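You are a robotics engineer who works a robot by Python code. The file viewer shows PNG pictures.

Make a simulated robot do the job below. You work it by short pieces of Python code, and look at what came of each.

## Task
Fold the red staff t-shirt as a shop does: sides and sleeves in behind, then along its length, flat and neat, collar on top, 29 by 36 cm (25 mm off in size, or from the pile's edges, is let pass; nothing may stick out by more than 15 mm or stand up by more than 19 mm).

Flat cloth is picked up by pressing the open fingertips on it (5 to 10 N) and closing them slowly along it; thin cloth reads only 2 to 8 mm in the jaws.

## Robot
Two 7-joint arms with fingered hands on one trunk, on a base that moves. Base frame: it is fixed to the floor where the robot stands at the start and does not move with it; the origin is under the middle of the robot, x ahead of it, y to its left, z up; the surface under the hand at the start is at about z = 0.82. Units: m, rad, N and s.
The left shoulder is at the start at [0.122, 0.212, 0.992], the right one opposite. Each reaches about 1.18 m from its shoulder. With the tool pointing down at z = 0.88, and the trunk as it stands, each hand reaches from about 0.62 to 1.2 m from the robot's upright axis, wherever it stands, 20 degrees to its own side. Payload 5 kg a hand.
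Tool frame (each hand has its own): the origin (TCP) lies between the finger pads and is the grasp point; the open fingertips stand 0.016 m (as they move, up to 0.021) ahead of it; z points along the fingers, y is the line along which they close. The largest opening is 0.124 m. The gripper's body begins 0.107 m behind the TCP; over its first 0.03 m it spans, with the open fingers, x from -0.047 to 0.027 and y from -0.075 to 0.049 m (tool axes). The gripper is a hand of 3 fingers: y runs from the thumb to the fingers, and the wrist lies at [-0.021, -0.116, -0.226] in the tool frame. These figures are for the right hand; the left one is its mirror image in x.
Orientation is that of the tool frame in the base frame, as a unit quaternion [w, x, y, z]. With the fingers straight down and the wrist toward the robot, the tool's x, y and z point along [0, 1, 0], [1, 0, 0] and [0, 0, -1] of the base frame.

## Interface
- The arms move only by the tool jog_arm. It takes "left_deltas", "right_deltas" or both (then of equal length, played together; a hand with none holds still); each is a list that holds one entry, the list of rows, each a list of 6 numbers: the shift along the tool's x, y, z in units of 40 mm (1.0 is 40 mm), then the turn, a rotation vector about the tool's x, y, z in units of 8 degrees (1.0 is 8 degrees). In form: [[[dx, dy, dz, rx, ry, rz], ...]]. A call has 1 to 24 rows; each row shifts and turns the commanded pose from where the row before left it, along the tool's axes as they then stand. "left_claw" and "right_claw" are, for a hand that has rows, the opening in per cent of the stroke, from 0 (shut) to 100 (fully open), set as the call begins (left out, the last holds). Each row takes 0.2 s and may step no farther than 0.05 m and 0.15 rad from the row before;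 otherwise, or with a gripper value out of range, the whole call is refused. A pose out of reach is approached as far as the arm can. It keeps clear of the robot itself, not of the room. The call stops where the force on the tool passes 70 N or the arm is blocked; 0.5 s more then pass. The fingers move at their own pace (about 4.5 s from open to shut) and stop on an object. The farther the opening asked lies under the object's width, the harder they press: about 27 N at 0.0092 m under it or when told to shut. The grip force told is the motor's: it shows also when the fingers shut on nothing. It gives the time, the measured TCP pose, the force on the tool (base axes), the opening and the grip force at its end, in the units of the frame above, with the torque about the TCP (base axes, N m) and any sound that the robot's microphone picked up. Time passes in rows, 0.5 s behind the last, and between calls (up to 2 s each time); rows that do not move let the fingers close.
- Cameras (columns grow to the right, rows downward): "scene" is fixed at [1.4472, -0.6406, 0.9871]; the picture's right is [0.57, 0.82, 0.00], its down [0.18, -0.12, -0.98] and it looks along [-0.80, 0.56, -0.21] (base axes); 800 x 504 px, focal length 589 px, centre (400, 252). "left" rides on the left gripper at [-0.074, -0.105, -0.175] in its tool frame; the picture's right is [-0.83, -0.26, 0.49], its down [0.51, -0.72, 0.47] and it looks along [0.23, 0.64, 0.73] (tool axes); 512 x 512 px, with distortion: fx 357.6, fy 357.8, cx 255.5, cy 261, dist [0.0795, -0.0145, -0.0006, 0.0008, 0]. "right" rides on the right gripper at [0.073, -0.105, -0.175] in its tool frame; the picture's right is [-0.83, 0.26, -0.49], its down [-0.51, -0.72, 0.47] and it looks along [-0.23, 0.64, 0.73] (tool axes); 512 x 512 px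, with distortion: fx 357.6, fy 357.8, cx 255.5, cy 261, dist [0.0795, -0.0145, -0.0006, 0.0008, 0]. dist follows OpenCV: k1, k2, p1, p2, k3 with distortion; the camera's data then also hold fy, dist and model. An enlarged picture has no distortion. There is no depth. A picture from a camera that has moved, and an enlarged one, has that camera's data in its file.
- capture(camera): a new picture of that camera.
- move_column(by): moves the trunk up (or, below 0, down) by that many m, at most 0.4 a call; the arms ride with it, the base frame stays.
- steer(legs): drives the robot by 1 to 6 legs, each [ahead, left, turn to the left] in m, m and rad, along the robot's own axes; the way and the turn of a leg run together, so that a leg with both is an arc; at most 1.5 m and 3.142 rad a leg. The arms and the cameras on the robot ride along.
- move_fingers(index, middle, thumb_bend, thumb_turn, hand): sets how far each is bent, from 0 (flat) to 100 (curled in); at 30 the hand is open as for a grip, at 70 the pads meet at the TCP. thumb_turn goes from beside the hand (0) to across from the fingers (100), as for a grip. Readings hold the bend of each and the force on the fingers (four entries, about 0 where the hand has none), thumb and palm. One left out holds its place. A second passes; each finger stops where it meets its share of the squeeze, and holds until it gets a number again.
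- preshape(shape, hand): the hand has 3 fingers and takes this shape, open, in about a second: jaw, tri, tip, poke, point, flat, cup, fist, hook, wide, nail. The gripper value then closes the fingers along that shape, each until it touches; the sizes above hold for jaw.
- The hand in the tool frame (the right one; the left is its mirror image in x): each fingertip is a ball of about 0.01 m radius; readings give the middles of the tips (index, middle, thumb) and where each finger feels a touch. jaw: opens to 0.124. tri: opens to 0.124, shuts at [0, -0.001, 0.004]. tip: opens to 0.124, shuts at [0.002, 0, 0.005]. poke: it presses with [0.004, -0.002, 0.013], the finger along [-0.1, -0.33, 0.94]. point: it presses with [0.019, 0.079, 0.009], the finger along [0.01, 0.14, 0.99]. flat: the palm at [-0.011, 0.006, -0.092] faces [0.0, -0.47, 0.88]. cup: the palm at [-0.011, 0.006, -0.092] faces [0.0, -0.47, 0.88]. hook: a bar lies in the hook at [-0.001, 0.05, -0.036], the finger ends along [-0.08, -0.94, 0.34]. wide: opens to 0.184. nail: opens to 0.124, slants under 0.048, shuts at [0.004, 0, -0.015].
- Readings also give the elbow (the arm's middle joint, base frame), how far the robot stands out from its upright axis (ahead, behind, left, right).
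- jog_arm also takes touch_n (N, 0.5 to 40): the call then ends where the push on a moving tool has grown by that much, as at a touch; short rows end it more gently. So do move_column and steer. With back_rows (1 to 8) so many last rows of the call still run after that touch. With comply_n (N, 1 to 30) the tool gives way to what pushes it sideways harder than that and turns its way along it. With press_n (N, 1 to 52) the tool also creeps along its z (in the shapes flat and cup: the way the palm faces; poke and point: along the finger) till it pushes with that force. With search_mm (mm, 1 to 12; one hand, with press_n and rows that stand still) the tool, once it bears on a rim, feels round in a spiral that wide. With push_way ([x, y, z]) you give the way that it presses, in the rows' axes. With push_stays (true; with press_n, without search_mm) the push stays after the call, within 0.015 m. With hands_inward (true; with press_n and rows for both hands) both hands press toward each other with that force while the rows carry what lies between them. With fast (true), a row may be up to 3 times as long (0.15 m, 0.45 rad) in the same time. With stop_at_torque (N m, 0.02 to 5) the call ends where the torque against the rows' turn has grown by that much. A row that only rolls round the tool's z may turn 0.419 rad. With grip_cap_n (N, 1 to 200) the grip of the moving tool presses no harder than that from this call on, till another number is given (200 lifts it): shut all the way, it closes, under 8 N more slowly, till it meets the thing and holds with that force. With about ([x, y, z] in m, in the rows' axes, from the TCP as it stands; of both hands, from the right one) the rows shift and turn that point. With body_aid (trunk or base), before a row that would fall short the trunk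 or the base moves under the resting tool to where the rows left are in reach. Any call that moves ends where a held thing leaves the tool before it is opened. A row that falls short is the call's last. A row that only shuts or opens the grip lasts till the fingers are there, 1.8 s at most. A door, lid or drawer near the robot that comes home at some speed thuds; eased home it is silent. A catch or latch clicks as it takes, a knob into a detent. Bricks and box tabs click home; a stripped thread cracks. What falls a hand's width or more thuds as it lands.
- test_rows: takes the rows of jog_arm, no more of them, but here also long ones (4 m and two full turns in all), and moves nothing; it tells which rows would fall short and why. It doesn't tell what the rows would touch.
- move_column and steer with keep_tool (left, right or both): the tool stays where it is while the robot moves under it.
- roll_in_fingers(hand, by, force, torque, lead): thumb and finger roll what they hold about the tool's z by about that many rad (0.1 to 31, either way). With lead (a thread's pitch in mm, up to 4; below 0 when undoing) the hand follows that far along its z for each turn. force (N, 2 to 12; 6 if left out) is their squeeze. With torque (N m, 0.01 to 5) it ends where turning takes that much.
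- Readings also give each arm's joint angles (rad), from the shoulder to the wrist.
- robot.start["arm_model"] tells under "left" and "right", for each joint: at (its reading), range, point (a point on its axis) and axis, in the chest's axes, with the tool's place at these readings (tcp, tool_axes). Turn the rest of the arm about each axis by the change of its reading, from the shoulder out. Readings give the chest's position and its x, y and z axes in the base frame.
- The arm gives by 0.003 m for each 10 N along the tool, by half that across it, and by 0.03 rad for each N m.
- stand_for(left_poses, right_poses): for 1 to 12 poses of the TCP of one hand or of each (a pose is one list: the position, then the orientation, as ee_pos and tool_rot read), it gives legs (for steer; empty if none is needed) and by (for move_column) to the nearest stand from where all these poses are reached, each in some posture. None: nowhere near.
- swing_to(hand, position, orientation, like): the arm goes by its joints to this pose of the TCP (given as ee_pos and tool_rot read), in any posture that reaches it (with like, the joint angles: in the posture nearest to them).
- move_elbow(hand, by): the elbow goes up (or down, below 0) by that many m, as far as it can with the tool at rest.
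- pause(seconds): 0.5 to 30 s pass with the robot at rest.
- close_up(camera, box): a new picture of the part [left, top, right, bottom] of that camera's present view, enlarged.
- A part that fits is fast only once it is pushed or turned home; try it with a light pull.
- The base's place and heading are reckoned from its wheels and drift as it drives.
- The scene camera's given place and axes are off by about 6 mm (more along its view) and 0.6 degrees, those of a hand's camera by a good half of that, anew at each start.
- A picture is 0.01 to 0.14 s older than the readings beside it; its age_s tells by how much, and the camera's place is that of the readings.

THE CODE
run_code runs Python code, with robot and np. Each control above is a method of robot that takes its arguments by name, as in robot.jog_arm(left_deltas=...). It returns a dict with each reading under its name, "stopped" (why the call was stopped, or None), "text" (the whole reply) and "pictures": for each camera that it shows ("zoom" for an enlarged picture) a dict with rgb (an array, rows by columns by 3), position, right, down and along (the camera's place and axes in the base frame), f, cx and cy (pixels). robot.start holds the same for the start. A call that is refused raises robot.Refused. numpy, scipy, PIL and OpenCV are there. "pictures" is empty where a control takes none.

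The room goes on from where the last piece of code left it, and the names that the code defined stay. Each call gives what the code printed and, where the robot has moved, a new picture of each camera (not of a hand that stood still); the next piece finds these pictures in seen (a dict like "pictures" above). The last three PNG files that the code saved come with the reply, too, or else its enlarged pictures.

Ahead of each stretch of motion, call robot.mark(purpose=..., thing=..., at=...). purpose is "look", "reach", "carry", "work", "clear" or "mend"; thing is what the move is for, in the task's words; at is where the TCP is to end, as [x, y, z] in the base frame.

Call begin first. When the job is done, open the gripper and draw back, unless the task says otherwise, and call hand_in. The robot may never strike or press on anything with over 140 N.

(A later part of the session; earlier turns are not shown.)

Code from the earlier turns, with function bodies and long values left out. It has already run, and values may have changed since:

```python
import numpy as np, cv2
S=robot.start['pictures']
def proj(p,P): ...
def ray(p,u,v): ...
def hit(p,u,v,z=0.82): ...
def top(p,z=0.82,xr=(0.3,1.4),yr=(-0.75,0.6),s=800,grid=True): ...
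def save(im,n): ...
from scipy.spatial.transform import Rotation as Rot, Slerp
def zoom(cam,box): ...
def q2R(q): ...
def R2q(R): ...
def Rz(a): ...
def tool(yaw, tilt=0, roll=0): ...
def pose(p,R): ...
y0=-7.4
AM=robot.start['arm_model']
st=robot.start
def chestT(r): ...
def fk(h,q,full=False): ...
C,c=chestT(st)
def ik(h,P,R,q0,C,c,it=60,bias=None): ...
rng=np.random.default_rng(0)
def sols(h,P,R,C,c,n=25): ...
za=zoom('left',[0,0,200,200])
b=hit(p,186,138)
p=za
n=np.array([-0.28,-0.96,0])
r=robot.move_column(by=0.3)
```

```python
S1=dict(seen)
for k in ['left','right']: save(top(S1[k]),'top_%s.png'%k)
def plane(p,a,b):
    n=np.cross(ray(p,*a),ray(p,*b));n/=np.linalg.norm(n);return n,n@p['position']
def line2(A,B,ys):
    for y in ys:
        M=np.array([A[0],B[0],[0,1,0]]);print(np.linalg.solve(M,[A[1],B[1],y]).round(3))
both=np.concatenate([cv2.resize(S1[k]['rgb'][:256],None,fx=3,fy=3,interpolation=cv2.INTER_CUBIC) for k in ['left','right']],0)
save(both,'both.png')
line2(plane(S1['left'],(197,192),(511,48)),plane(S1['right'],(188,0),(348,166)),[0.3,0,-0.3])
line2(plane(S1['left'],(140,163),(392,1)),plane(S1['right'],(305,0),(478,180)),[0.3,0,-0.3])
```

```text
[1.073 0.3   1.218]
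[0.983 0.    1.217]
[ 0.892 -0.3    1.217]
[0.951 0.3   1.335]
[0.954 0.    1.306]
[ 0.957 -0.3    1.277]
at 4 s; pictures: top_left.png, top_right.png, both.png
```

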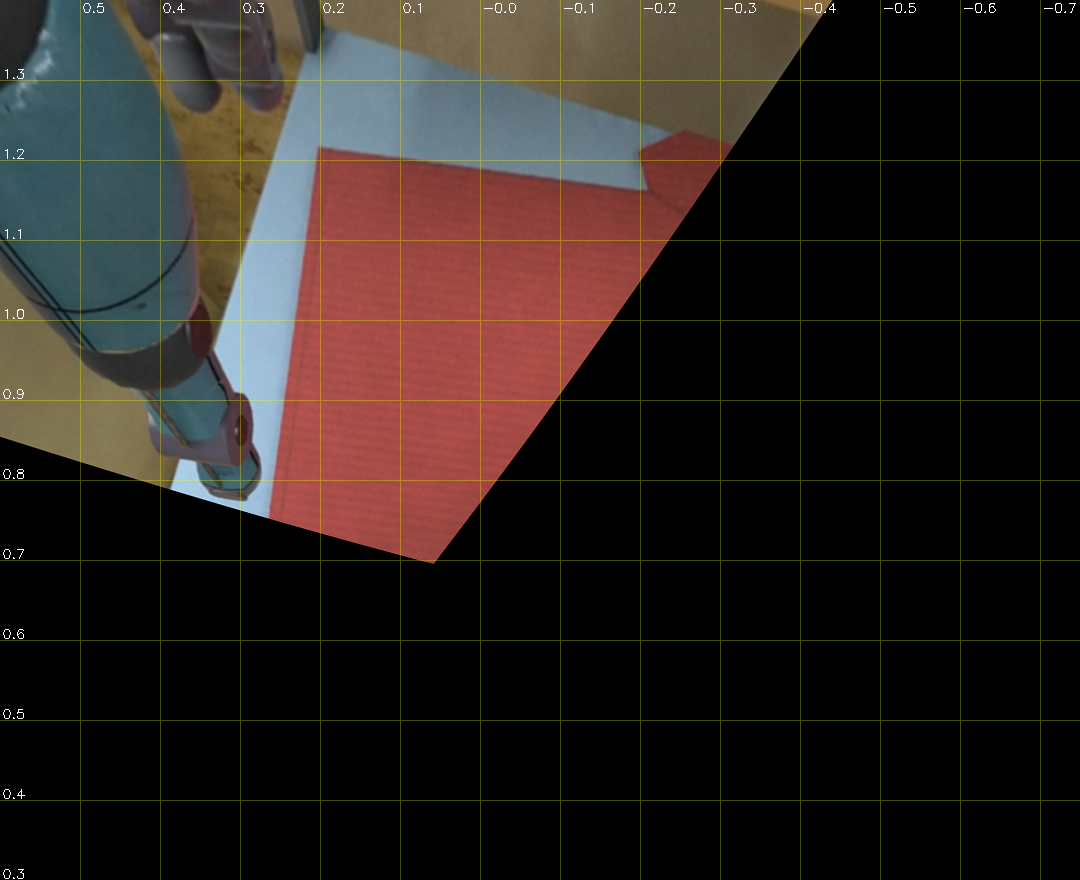

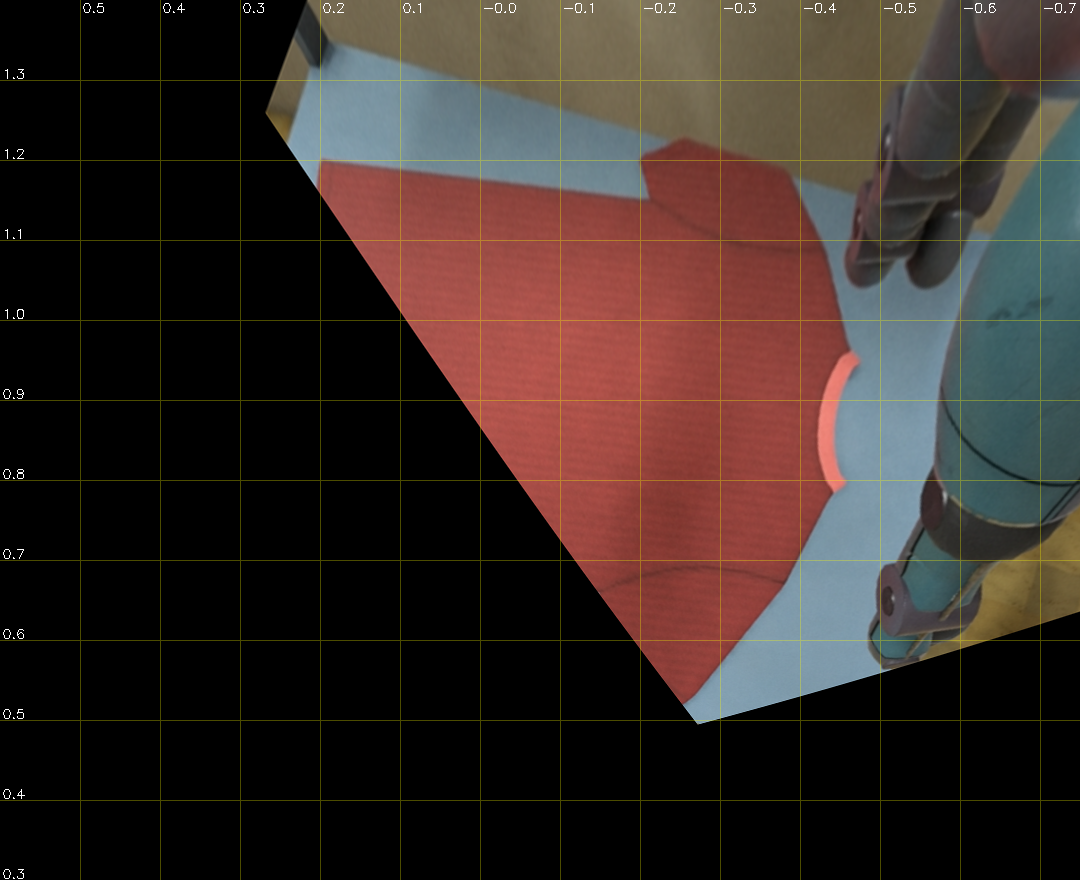

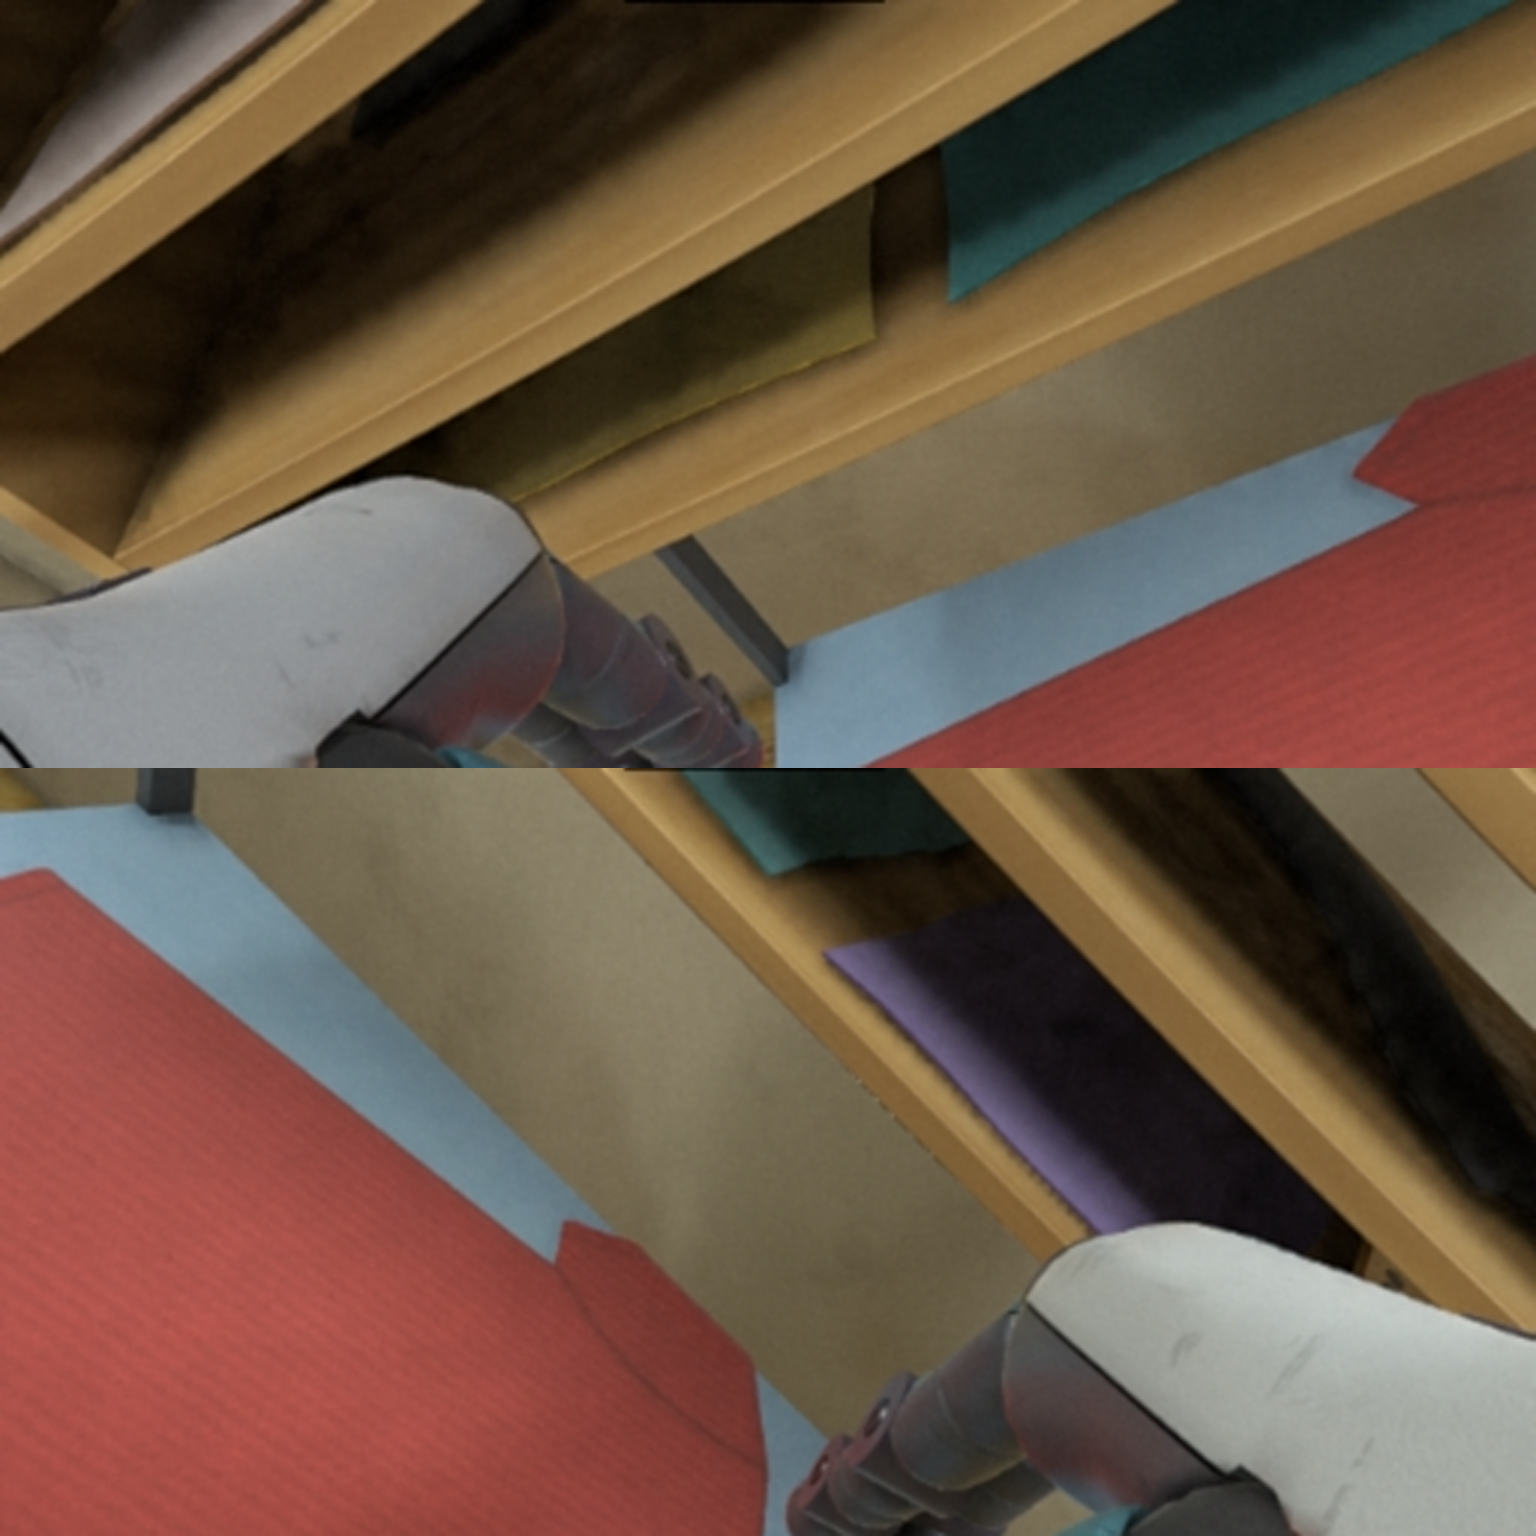

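```python
def masks(im):
    f=cv2.GaussianBlur(im,(3,3),0).astype(float)+1
    red=(f[...,0]/f[...,1]>1.4)&(f[...,0]>70)&(f[...,0]/f[...,2]>1.35)&(f[...,1]/f[...,2]<1.3)
    blue=(f[...,2]/f[...,0]>1.12)&(f[...,2]>90)&(f[...,2]>f[...,1]*1.02)
    return red,blue
def edgepts(p,z=0.822):
    red,blue=masks(p['rgb'])
    k=np.ones((7,7),np.uint8)
    nb=cv2.dilate(cv2.morphologyEx(blue.astype(np.uint8),cv2.MORPH_OPEN,np.ones((3,3),np.uint8)),k)>0
    red=cv2.morphologyEx(red.astype(np.uint8),cv2.MORPH_OPEN,np.ones((3,3),np.uint8))
    e=(red>0)&(cv2.erode(red,np.ones((3,3),np.uint8))==0)&nb
    vs,us=np.nonzero(e)
    return np.array([hit(p,u,v,z)[:2] for u,v in zip(us,vs)])
def plot(sets,name,xr=(0.4,1.4),yr=(-0.7,0.5),s=1000,tf=None):
    im=np.full((int((xr[1]-xr[0])*s),int((yr[1]-yr[0])*s),3),255,np.uint8)
    for x in np.arange(np.ceil(xr[0]*20)/20,xr[1],0.05):
        r_=int(round((xr[1]-x)*s));cv2.line(im,(0,r_),(im.shape[1],r_),(215,215,215),1);cv2.putText(im,'%.2f'%x,(2,r_-2),0,0.4,(0,0,0),1)
    for y in np.arange(np.ceil(yr[0]*20)/20,yr[1],0.05):
        c_=int(round((yr[1]-y)*s));cv2.line(im,(c_,0),(c_,im.shape[0]),(215,215,215),1);cv2.putText(im,'%.2f'%y,(c_+2,12),0,0.4,(0,0,0),1)
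    cols=[(255,0,0),(0,150,0),(0,0,255),(200,0,200),(0,170,170),(150,100,0),(0,0,0)]
    for P,col in zip(sets,cols):
        for x,y in P: cv2.circle(im,(int(round((yr[1]-y)*s)),int(round((xr[1]-x)*s))),1,col,-1)
    save(im,name)
E=[edgepts(p) for p in [S['left'],S1['left'],S['right'],S1['right'],S1['scene']]]
plot(E,'edges.png')
for nm,p,uvs in [('L1',S1['left'],[(258,232),(261,500),(270,213),(460,140),(279,260),(339,511),(471,169)]),('R1',S1['right'],[(65,16),(270,216),(366,430),(16,34),(185,166),(160,396),(224,351),(254,290),(253,232)]),('R0',S['right'],[(350,511),(375,412)]),('sc',S1['scene'],[(123,233),(608,208),(0,461),(799,341)])]:
    print(nm,[tuple(hit(p,*uv)[:2].round(3)) for uv in uvs])
```

```text
L1 [(np.float64(1.326), np.float64(0.221)), (np.float64(0.802), np.float64(0.383)), (np.float64(1.36), np.float64(0.173)), (np.float64(1.238), np.float64(-0.234)), (np.float64(1.213), np.float64(0.199)), (np.float64(0.753), np.float64(0.264)), (np.float64(1.162), np.float64(-0.207))]
R1 [(np.float64(1.348), np.float64(0.185)), (np.float64(1.169), np.float64(-0.449)), (np.float64(0.788), np.float64(-0.797)), (np.float64(1.199), np.float64(0.196)), (np.float64(1.151), np.float64(-0.214)), (np.float64(0.675), np.float64(-0.384)), (np.float64(0.791), np.float64(-0.457)), (np.float64(0.945), np.float64(-0.474)), (np.float64(1.089), np.float64(-0.423))]
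R0 [(np.float64(0.574), np.float64(-0.518)), (np.float64(0.668), np.float64(-0.542))]
sc [(np.float64(0.465), np.float64(-0.477)), (np.float64(0.727), np.float64(0.373)), (np.float64(1.111), np.float64(-0.652)), (np.float64(1.27), np.float64(-0.134))]
at 4 s; pictures: edges.png
```

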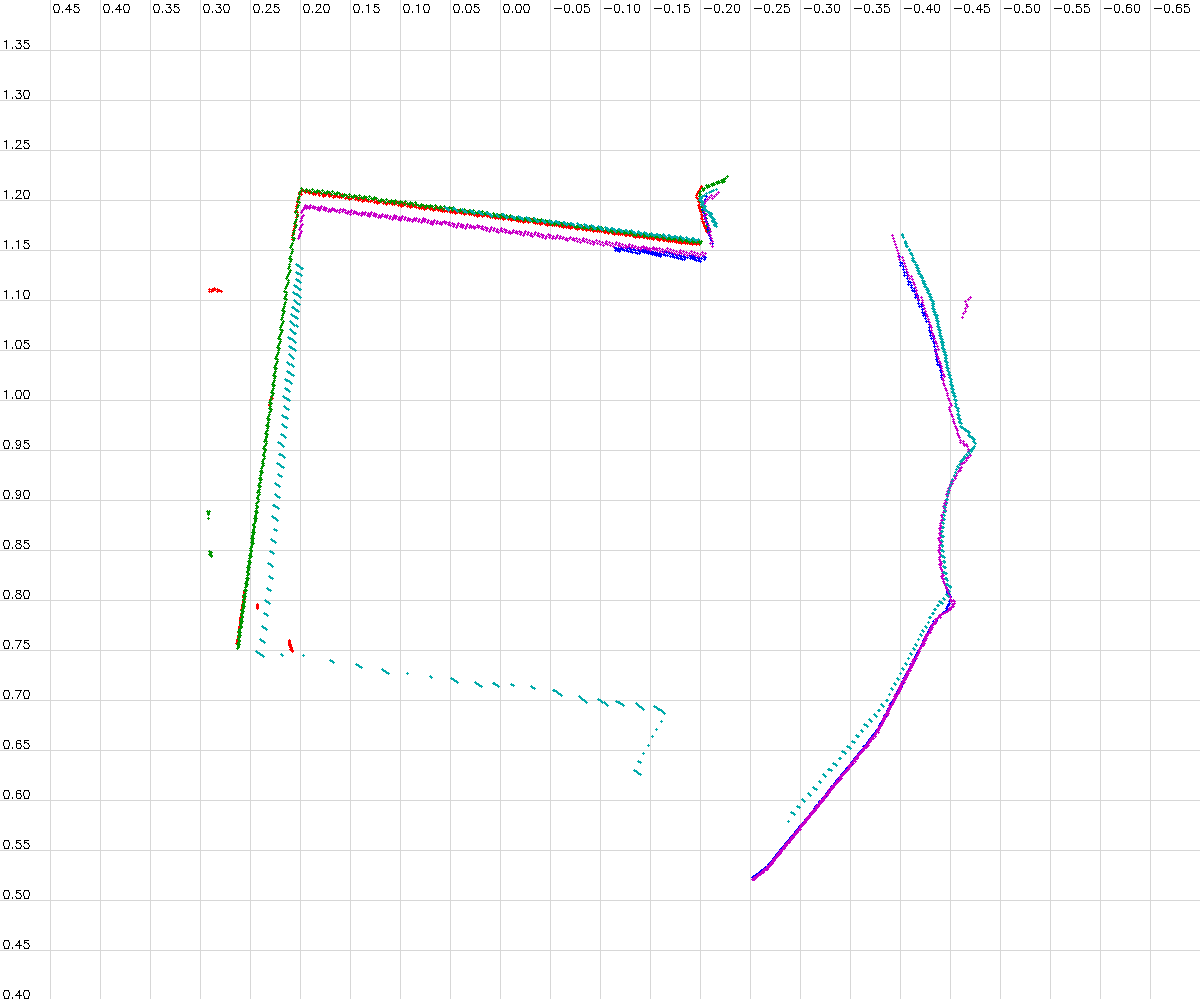

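```python
TH=-16.3
nn=Rz(TH)@np.array([1,0,0.]);tt=Rz(TH)@np.array([0,1,0.])
def W(n,t,z): return n*nn+t*tt+np.array([0,0,z])
def NT(p): p=np.asarray(p,float);return np.stack([p[...,:2]@nn[:2],p[...,:2]@tt[:2]],-1)
last=r
def chest_at(n,t,hd,high=1.0):
    # high=1: trunk as now, 0: as at the start
    pitch=40.9+(21.8-40.9)*high;x=0.1054+(0.0364-0.1054)*high;z=1.0054+(1.3026-1.0054)*high
    Rb=Rz(TH+hd);return Rb@Rot.from_euler('y',pitch,degrees=True).as_matrix(),W(n,t,z)+Rb@np.array([x,0,0])
def interp(keys,step=0.03,astep=6):
    out=[]
    for (p0,Ra),(p1,Rb) in zip(keys[:-1],keys[1:]):
        p0=np.array(p0);p1=np.array(p1);rv=Rot.from_matrix(Rb@Ra.T).as_rotvec()
        m=max(1,int(np.ceil(max(np.linalg.norm(p1-p0)/step,np.degrees(np.linalg.norm(rv))/astep))))
        for i in range(1,m+1): out.append((p0+(p1-p0)*i/m,Rot.from_rotvec(rv*i/m).as_matrix()@Ra))
    return out
def sim(h,keys,q,C,c,show=True):
    rg=np.array(AM[h]['range']);qs=[]
    for a,b in zip(keys[:-1],keys[1:]):
        worst=0;mm=9
        for P,R in interp([a,b]):
            q,e,el=ik(h,P,R,q,C,c);worst=max(worst,e);mm=min(mm,np.min(np.minimum(q-rg[:,0],rg[:,1]-q)))
        qs.append(q)
        if show: print(h[0],NT(P).round(2),round(P[2],2),'err %.3f marg %.2f'%(worst,mm),q.round(2),'elbow',NT(el).round(2),el[2].round(2))
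    return qs
print(NT([0.73,0.262]),NT([0.5,-0.24]),NT([0.465,-0.477]),NT([0.727,0.373]),NT([1.21,0.2]),NT([0.87,-0.46]))
C,c=chest_at(-0.06,0.22,0)
for h,keys in [('left',[(W(0.65,0.44,0.9),tool(y0)),(W(0.65,0.44,0.835),tool(y0)),(W(0.53,0.46,0.86),tool(TH)),(W(0.6,0.46,0.9),tool(TH,-15)),(W(0.66,0.46,0.84),tool(TH,-40))]),
               ('right',[(W(0.59,-0.08,0.9),tool(y0)),(W(0.59,-0.08,0.835),tool(y0)),(W(0.39,-0.05,0.87),tool(TH)),(W(0.6,-0.05,1.02),tool(TH,-15)),(W(0.8,-0.05,0.845),tool(TH,-40))])]:
    q=np.array(last[h+'_joint angles']);P,R=fk(h,q)
    sim(h,[(C@P+c,C@R)]+keys,q,C,c)
```

```text
[0.62712319 0.45635568] [ 0.54726266 -0.09001992] [ 0.58018748 -0.3273171 ] [0.59308976 0.56205207] [1.10523106 0.53156778] [ 0.96413729 -0.1973304 ]
l [0.65 0.44] 0.9 err 0.000 marg 0.05 [ 0.88  0.64 -0.54  1.99  0.38 -1.56  0.79] elbow [0.21 0.7 ] 0.96
l [0.65 0.44] 0.84 err 0.000 marg 0.48 [ 0.81  0.63 -0.57  1.92  0.32 -1.44  0.81] elbow [0.19 0.7 ] 0.95
l [0.53 0.46] 0.86 err 0.000 marg 0.29 [ 0.61  0.84 -0.48  2.23  0.43 -1.41  0.79] elbow [0.1  0.78] 0.98
l [0.6  0.46] 0.9 err 0.000 marg 0.33 [ 0.93  0.72 -0.53  1.96  0.7  -1.68  0.65] elbow [0.22 0.73] 0.99
l [0.66 0.46] 0.84 err 0.000 marg 0.16 [ 1.16  0.52 -0.65  1.39  0.84 -1.85  0.46] elbow [0.31 0.65] 1.01
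r [ 0.59 -0.08] 0.9 err 0.000 marg 0.31 [-0.67  2.17  0.49  2.08  0.63 -0.6   1.49] elbow [ 0.26 -0.38] 1.41
r [ 0.59 -0.08] 0.84 err 0.000 marg 0.29 [-0.86  2.17  0.57  2.02  0.48 -0.6   1.59] elbow [ 0.28 -0.38] 1.36
r [ 0.39 -0.05] 0.87 err 0.002 marg 0.00 [-0.86  1.91  0.53  2.51  0.26 -1.06  1.74] elbow [ 0.17 -0.44] 1.32
r [ 0.6  -0.05] 1.02 err 0.000 marg 0.03 [-0.53  2.26  0.65  2.    1.43 -0.86  1.09] elbow [ 0.27 -0.35] 1.47
r [ 0.8  -0.05] 0.84 err 0.052 marg 0.00 [-1.15  2.57  1.02  1.08  1.88 -1.07  0.44] elbow [ 0.41 -0.23] 1.29
at 4 s; pictures: none, as the robot has not moved
```

```python
def leg_to(xy,hd_deg,r):
    x,y,a=r['robot x, y, heading'];th=np.radians(hd_deg)-a
    d=Rz(-np.degrees(a))[:2,:2]@(np.array(xy[:2])-[x,y])
    if abs(th)<1e-4: return [float(d[0]),float(d[1]),0.0]
    s,k=np.sin(th)/th,(1-np.cos(th))/th
    al=np.linalg.solve([[s,-k],[k,s]],d);return [float(al[0]),float(al[1]),float(th)]
def brief(r):
    print('t',r['clock'],'stopped',r['stopped'],'base',r['robot x, y, heading'])
    for h in ['left','right']:
        P=np.array(r[h+'_ee_pos']);R=q2R(r[h+'_tool_rot'])
        print(h,'nt',NT(P).round(4),'z',P[2],'F',r[h+'_contact_force'],'w',r[h+'_width'],'g',r[h+'_gripper_force'],'ff',r[h+'_finger forces'])
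        print('    q',r[h+'_joint angles'],'elbow',NT(r[h+'_elbow']).round(2),r[h+'_elbow'][2],'tips',r[h+'_fingertips'])
C,c=chest_at(-0.07,0.22,0)
q=np.array(last['left_joint angles'])
keys=[(W(0.59,-0.08,0.9),tool(y0)),(W(0.59,-0.08,0.835),tool(y0)),(W(0.39,-0.05,0.87),tool(TH)),(W(0.6,-0.05,1.02),tool(TH,-15)),(W(0.8,-0.05,0.845),tool(TH,-35))]
for q0 in [[0.88,0.64,-0.54,1.99,0.38,-1.56,0.79],[0.8,1.1,-0.5,1.99,0.8,-1.2,0.79]]:
    P,R=fk('right',q0);sim('right',[(C@P+c,C@R)]+keys,q0,C,c)
lg=leg_to(W(-0.07,0.22,0),TH,last);print(lg)
robot.mark(purpose='reach',thing='red staff t-shirt',at=list(W(0.54,-0.12,1.24)))
last=robot.steer(legs=[lg]);brief(last)
```

```text
r [ 0.59 -0.08] 0.9 err 0.000 marg 0.46 [ 0.73  0.9  -0.41  2.06  0.7  -1.3   0.5 ] elbow [ 0.12 -0.36] 1.02
r [ 0.59 -0.08] 0.84 err 0.000 marg 0.48 [ 0.66  0.87 -0.44  1.99  0.63 -1.19  0.48] elbow [ 0.1  -0.35] 1.0
r [ 0.39 -0.05] 0.87 err 0.000 marg 0.01 [ 0.22  1.03 -0.27  2.5   0.4  -1.34  0.91] elbow [-0.02 -0.4 ] 1.04
r [ 0.6  -0.05] 1.02 err 0.000 marg 0.05 [ 1.09  0.75 -0.47  1.97  0.84 -1.84  0.63] elbow [ 0.25 -0.31] 1.04
r [ 0.8  -0.05] 0.84 err 0.000 marg 0.18 [ 1.43  0.35 -0.7   0.8   0.76 -1.6   0.2 ] elbow [ 0.4  -0.13] 1.09
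r [ 0.59 -0.08] 0.9 err 0.000 marg 0.46 [ 0.85  1.02 -0.6   2.06  0.74 -1.2   0.62] elbow [ 0.13 -0.39] 1.07
r [ 0.59 -0.08] 0.84 err 0.000 marg 0.48 [ 0.78  0.99 -0.64  1.99  0.66 -1.1   0.62] elbow [ 0.12 -0.38] 1.05
r [ 0.39 -0.05] 0.87 err 0.000 marg 0.01 [ 0.42  1.22 -0.54  2.5   0.39 -1.26  1.13] elbow [ 0.02 -0.44] 1.12
r [ 0.6  -0.05] 1.02 err 0.000 marg 0.05 [ 1.17  0.84 -0.6   1.97  0.93 -1.76  0.71] elbow [ 0.24 -0.33] 1.08
r [ 0.8  -0.05] 0.84 err 0.000 marg 0.26 [ 1.46  0.38 -0.82  0.8   0.86 -1.57  0.23] elbow [ 0.4  -0.14] 1.1
[-0.040106734393881016, 0.2289218454053803, -0.2854886680750757]
t 7.1 stopped None base [-0.0021, 0.2274, -0.29]
left nt [0.7367 0.3398] z 1.2703 F [0.1, -0.3, 0.1] w 0.1235 g 0.0 ff [0.0, 0.0, 0.0, 0.0, 0.1, 0.0]
    q [1.59, 0.368, -0.541, 1.682, 0.62, -1.969, 0.595] elbow [0.42 0.58] 1.1651 tips [[-0.0096, 0.0702, 0.0034], [0.0164, 0.0709, 0.0049], [-0.0004, -0.0725, 0.0013]]
right nt [ 0.5383 -0.1291] z 1.238 F [-0.1, -0.3, 0.0] w 0.1239 g 0.0 ff [0.1, 0.1, 0.0, 0.1, 0.0, 0.0]
    q [0.206, 2.152, 0.288, 2.166, 1.59, -0.86, 0.906] elbow [ 0.06 -0.39] 1.5571 tips [[0.0095, 0.071, 0.0042], [-0.0158, 0.0718, 0.0044], [-0.0004, -0.0726, 0.0026]]
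at 7 s; pictures: scene, right, left
```

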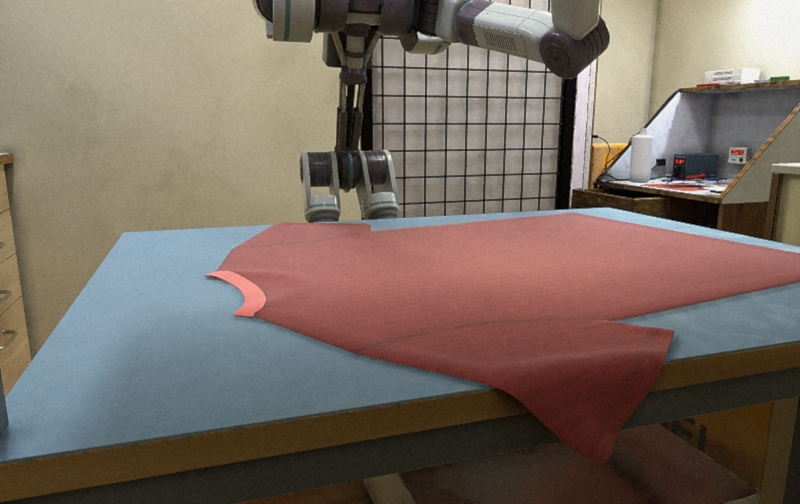

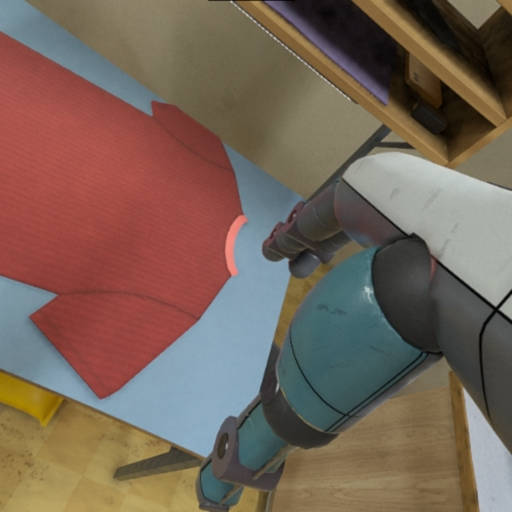

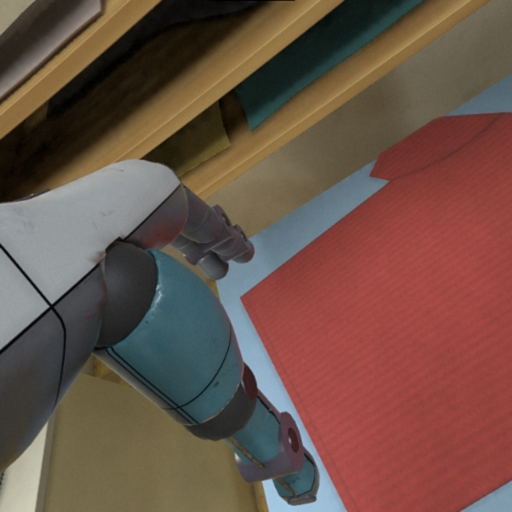

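```python
S2=dict(seen)
def topn(p,z=0.822,nr=(0.45,1.35),tr=(-0.4,0.65),s=1000,g=0.05):
    ns=nr[1]-np.arange(int((nr[1]-nr[0])*s))/s;ts=tr[1]-np.arange(int((tr[1]-tr[0])*s))/s
    N,T=np.meshgrid(ns,ts,indexing='ij')
    P=N[...,None]*nn+T[...,None]*tt+np.array([0,0,z])
    uv=np.nan_to_num(proj(p,P),nan=-100).astype(np.float32)
    im=cv2.remap(np.ascontiguousarray(p['rgb']),uv[...,0],uv[...,1],cv2.INTER_CUBIC)
    o=im.copy()
    for x in np.arange(np.ceil(nr[0]/g)*g,nr[1],g):
        r_=int(round((nr[1]-x)*s));cv2.line(o,(0,r_),(im.shape[1],r_),(255,255,0),1)
        for I in (im,o): cv2.putText(I,'%.2f'%x,(2,r_-2),0,0.42,(255,255,255),1)
    for y in np.arange(np.ceil(tr[0]/g)*g,tr[1],g):
        c_=int(round((tr[1]-y)*s));cv2.line(o,(c_,0),(c_,im.shape[0]),(255,255,0),1)
        for I in (im,o): cv2.putText(I,'%.2f'%y,(c_+2,12),0,0.42,(255,255,255),1)
    return cv2.addWeighted(im,0.75,o,0.25,0)
for k in ['left','right']: save(topn(S2[k]),'top_%s.png'%k)
E=[NT(edgepts(p)) for p in [S1['left'],S2['left'],S1['right'],S2['right']]]
plot(E,'edges.png',xr=(0.5,1.35),yr=(-0.35,0.65))
```

```text
at 7 s; pictures: top_left.png, top_right.png, edges.png
```

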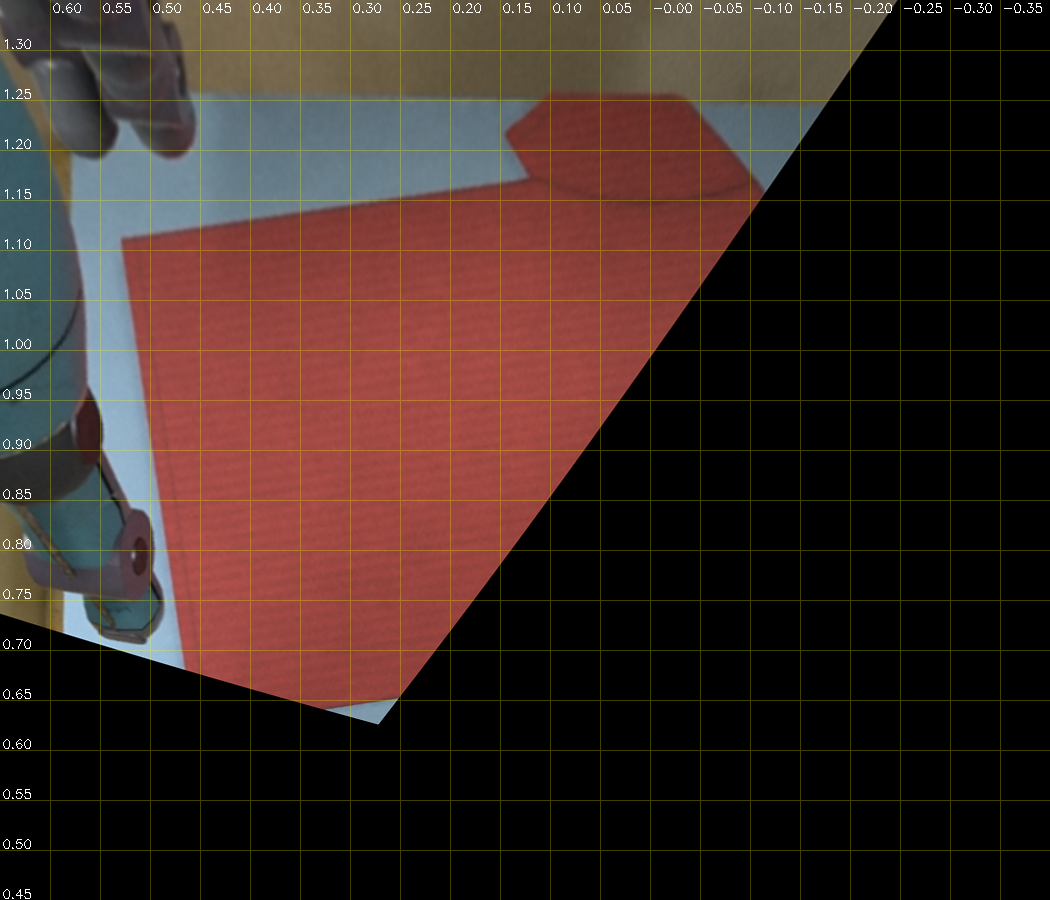

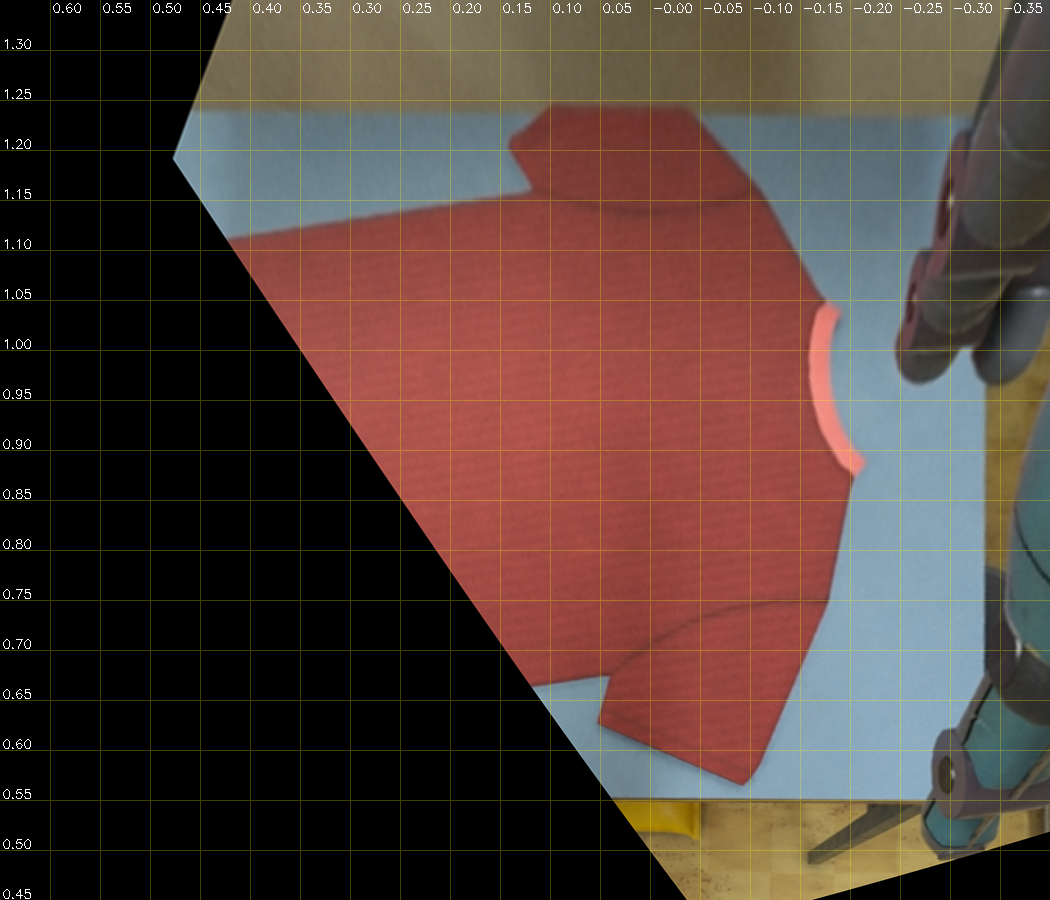

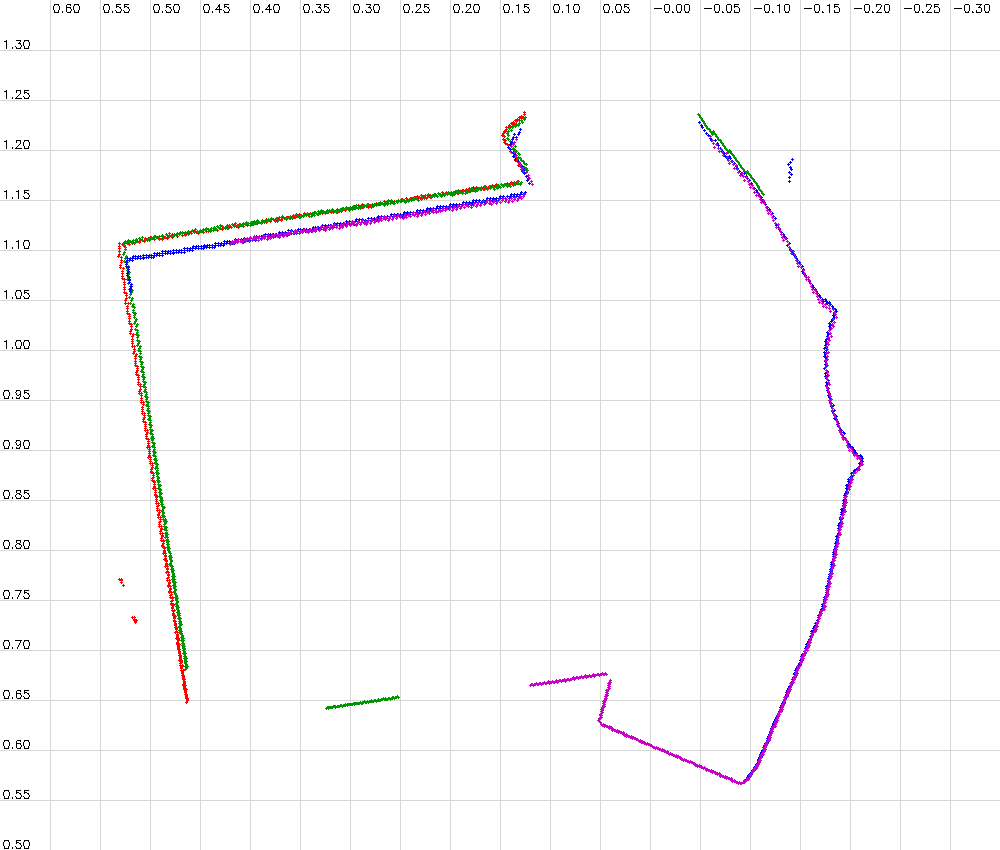

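```python
def cur(h,r=None):
    r=r or last;return np.array(r[h+'_ee_pos']),q2R(r[h+'_tool_rot'])
def rows_of(start,path):
    p,R=start;rows=[]
    for P,Q in path:
        d=R.T@(np.array(P)-p);w=Rot.from_matrix(R.T@Q).as_rotvec()
        rows.append([float(x) for x in np.r_[d/0.04,np.degrees(w)/8]]);p,R=np.array(P),Q
    return rows
ys=TH+8.5
KL=[(W(0.655,0.433,0.9),tool(ys)),(W(0.655,0.433,0.835),tool(ys)),(W(0.535,0.46,0.86),tool(TH)),(W(0.58,0.46,0.88),tool(TH,-15)),(W(0.64,0.46,0.84),tool(TH,-40))]
KR=[(W(0.605,-0.085,0.9),tool(ys)),(W(0.605,-0.085,0.835),tool(ys)),(W(0.40,-0.06,0.87),tool(TH)),(W(0.59,-0.06,1.01),tool(TH,-15)),(W(0.78,-0.06,0.845),tool(TH,-35))]
print(robot.test_rows(left_deltas=[rows_of(cur('left'),KL)],right_deltas=[rows_of(cur('right'),KR)])['text'])
```

```text
right hand would fall short: row 5 (row 5: joint 1, 2 at its end (1 is at the shoulder); short by 0.031 m and 0.052 rad; another posture of the arm reaches the last pose; with body_aid the robot looks for a place from which the rows are in reach)
left fingertips at the last pose, as now bent (base frame): [[0.791, 0.24, 0.791], [0.797, 0.264, 0.791], [0.689, 0.279, 0.885]]
right fingertips at the last pose, as now bent (base frame): [[0.787, -0.282, 0.802], [0.781, -0.306, 0.8], [0.673, -0.258, 0.885]]
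at 7 s; pictures: scene
```

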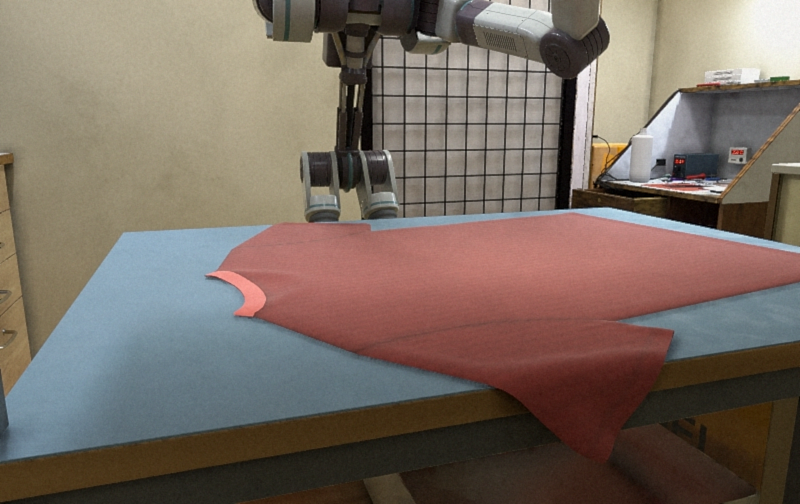

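```python
robot.mark(purpose='reach',thing='near sleeve of the red staff t-shirt',at=list(W(0.605,-0.085,0.88)))
last=robot.swing_to(hand='right',position=list(W(0.605,-0.085,0.97)),orientation=R2q(tool(ys)),like=[0.95,1.02,-0.58,2.1,0.82,-1.3,0.62])
brief(last)
def ease(keys,m):
    # m poses along the polyline of keys, with soft start and end
    d=[0]
    for (p0,Ra),(p1,Rb) in zip(keys[:-1],keys[1:]):
        d.append(d[-1]+max(np.linalg.norm(np.array(p1)-p0),0.25*Rot.from_matrix(Rb@Ra.T).magnitude(),1e-6))
    d=np.array(d)/d[-1];x=np.arange(1,m+1)/m;s=0.5*x+0.5*(3*x*x-2*x**3)
    s=np.clip(s,0,1)
    sl=Slerp(d,Rot.from_matrix([k[1] for k in keys]));P=np.array([k[0] for k in keys])
    return [(np.array([np.interp(a,d,P[:,j]) for j in range(3)]),sl(a).as_matrix()) for a in s]
def go(L=None,R=None,lc=None,rc=None,**kw):
    global last
    a={}
    if L is not None: a['left_deltas']=[rows_of(cur('left'),L)]
    if R is not None: a['right_deltas']=[rows_of(cur('right'),R)]
    if lc is not None: a['left_claw']=lc
    if rc is not None: a['right_claw']=rc
    last=robot.jog_arm(**a,**kw);return last
robot.mark(purpose='reach',thing='near hem corner and sleeve of the red staff t-shirt',at=list(W(0.655,0.433,0.88)))
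go(ease([cur('left'),(W(0.655,0.433,0.88),tool(ys))],16),ease([cur('right'),(W(0.605,-0.085,0.88),tool(ys))],16),28,32)
brief(last)
```

```text
t 11.6 stopped None base [-0.0021, 0.2278, -0.29]
left nt [0.7361 0.3413] z 1.2707 F [-0.2, 0.0, 0.2] w 0.1235 g 0.0 ff [0.0, 0.0, 0.0, 0.0, 0.0, 0.0]
    q [1.59, 0.368, -0.541, 1.682, 0.618, -1.969, 0.595] elbow [0.42 0.58] 1.1651 tips [[-0.0096, 0.0702, 0.0034], [0.0164, 0.0709, 0.0049], [-0.0004, -0.0725, 0.0013]]
right nt [ 0.6049 -0.0845] z 0.97 F [-0.1, 0.1, 0.2] w 0.1239 g 0.2 ff [0.0, 0.1, 0.0, 0.0, 0.1, 0.1]
    q [0.948, 0.995, -0.555, 2.061, 0.827, -1.323, 0.583] elbow [ 0.16 -0.39] 1.0791 tips [[0.0095, 0.071, 0.0042], [-0.0158, 0.0718, 0.0044], [-0.0004, -0.0726, 0.0026]]
t 15.3 stopped None base [-0.0021, 0.2278, -0.29]
left nt [0.6542 0.4326] z 0.8799 F [0.2, 0.0, 0.0] w 0.0357 g 0.1 ff [0.0, 0.1, 0.0, 0.1, 0.0, 0.0]
    q [0.983, 0.735, -0.726, 1.932, 0.447, -1.461, 0.923] elbow [0.22 0.73] 1.0061 tips [[-0.0081, 0.027, 0.0048], [0.0151, 0.0263, 0.0049], [0.0008, -0.0292, 0.003]]
right nt [ 0.6049 -0.0847] z 0.8801 F [-0.1, 0.2, 0.1] w 0.0395 g 0.1 ff [0.0, 0.0, 0.0, 0.0, 0.0, 0.0]
    q [0.841, 0.974, -0.606, 1.997, 0.721, -1.176, 0.586] elbow [ 0.13 -0.38] 1.053 tips [[0.0076, 0.0285, 0.005], [-0.0168, 0.0297, 0.0047], [-0.0001, -0.03, 0.0034]]
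at 15 s; pictures: scene, right, left
```

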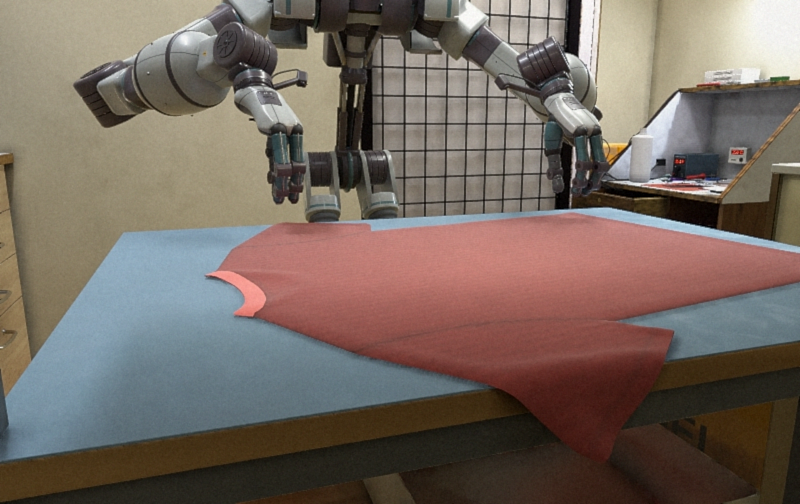

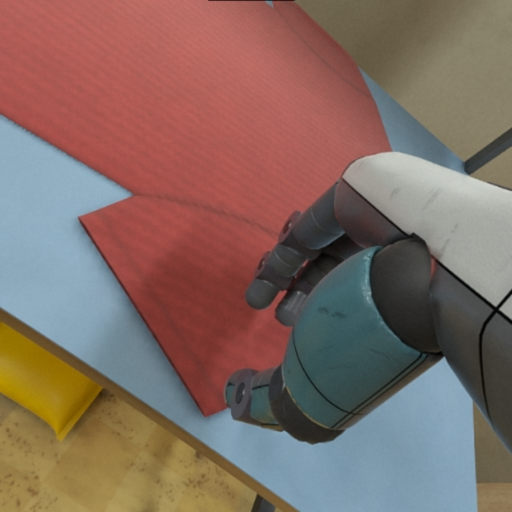

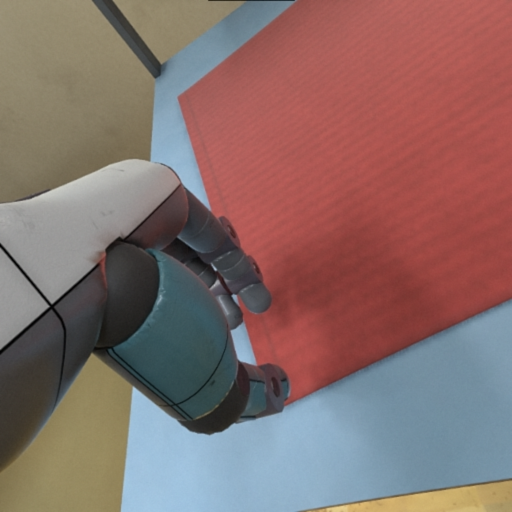

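```python
S3=dict(seen)
def tipsW(h,r=None):
    r=r or last;P,R=cur(h,r);return P+np.array(r[h+'_fingertips'])@R.T
def local(h,p=None,half=0.12,s=2500,z=0.823,ctr=None):
    p=p or seen[h];n,t=NT(cur(h)[0]) if ctr is None else ctr
    nr=(n-half,n+half);tr=(t-half,t+half)
    im=topn(p,z,nr,tr,s,0.02)
    for q in NT(tipsW(h)): cv2.circle(im,(int((tr[1]-q[1])*s),int((nr[1]-q[0])*s)),int(0.01*s),(0,255,0),1)
    return im
save(np.concatenate([local('left'),local('right')],1),'loc.png')
zl=zoom('left',[200,270,350,420]);zr=zoom('right',[170,270,320,420])
ims=[]
for h,zz in [('left',zl),('right',zr)]:
    im=zz['rgb'].copy()
    for q in tipsW(h):
        u,v=proj(zz,q);rad=0.01*zz['f']/np.linalg.norm(q-zz['position']);cv2.circle(im,(int(u),int(v)),int(rad),(0,255,0),1)
    ims.append(im)
save(np.concatenate(ims,1),'tips.png')
E=[NT(edgepts(p)) for p in [S2['left'],S3['left'],S2['right'],S3['right']]]
plot(E,'edges.png',xr=(0.5,1.35),yr=(-0.35,0.65))
```

```text
at 15 s; pictures: loc.png, tips.png, edges.png
```

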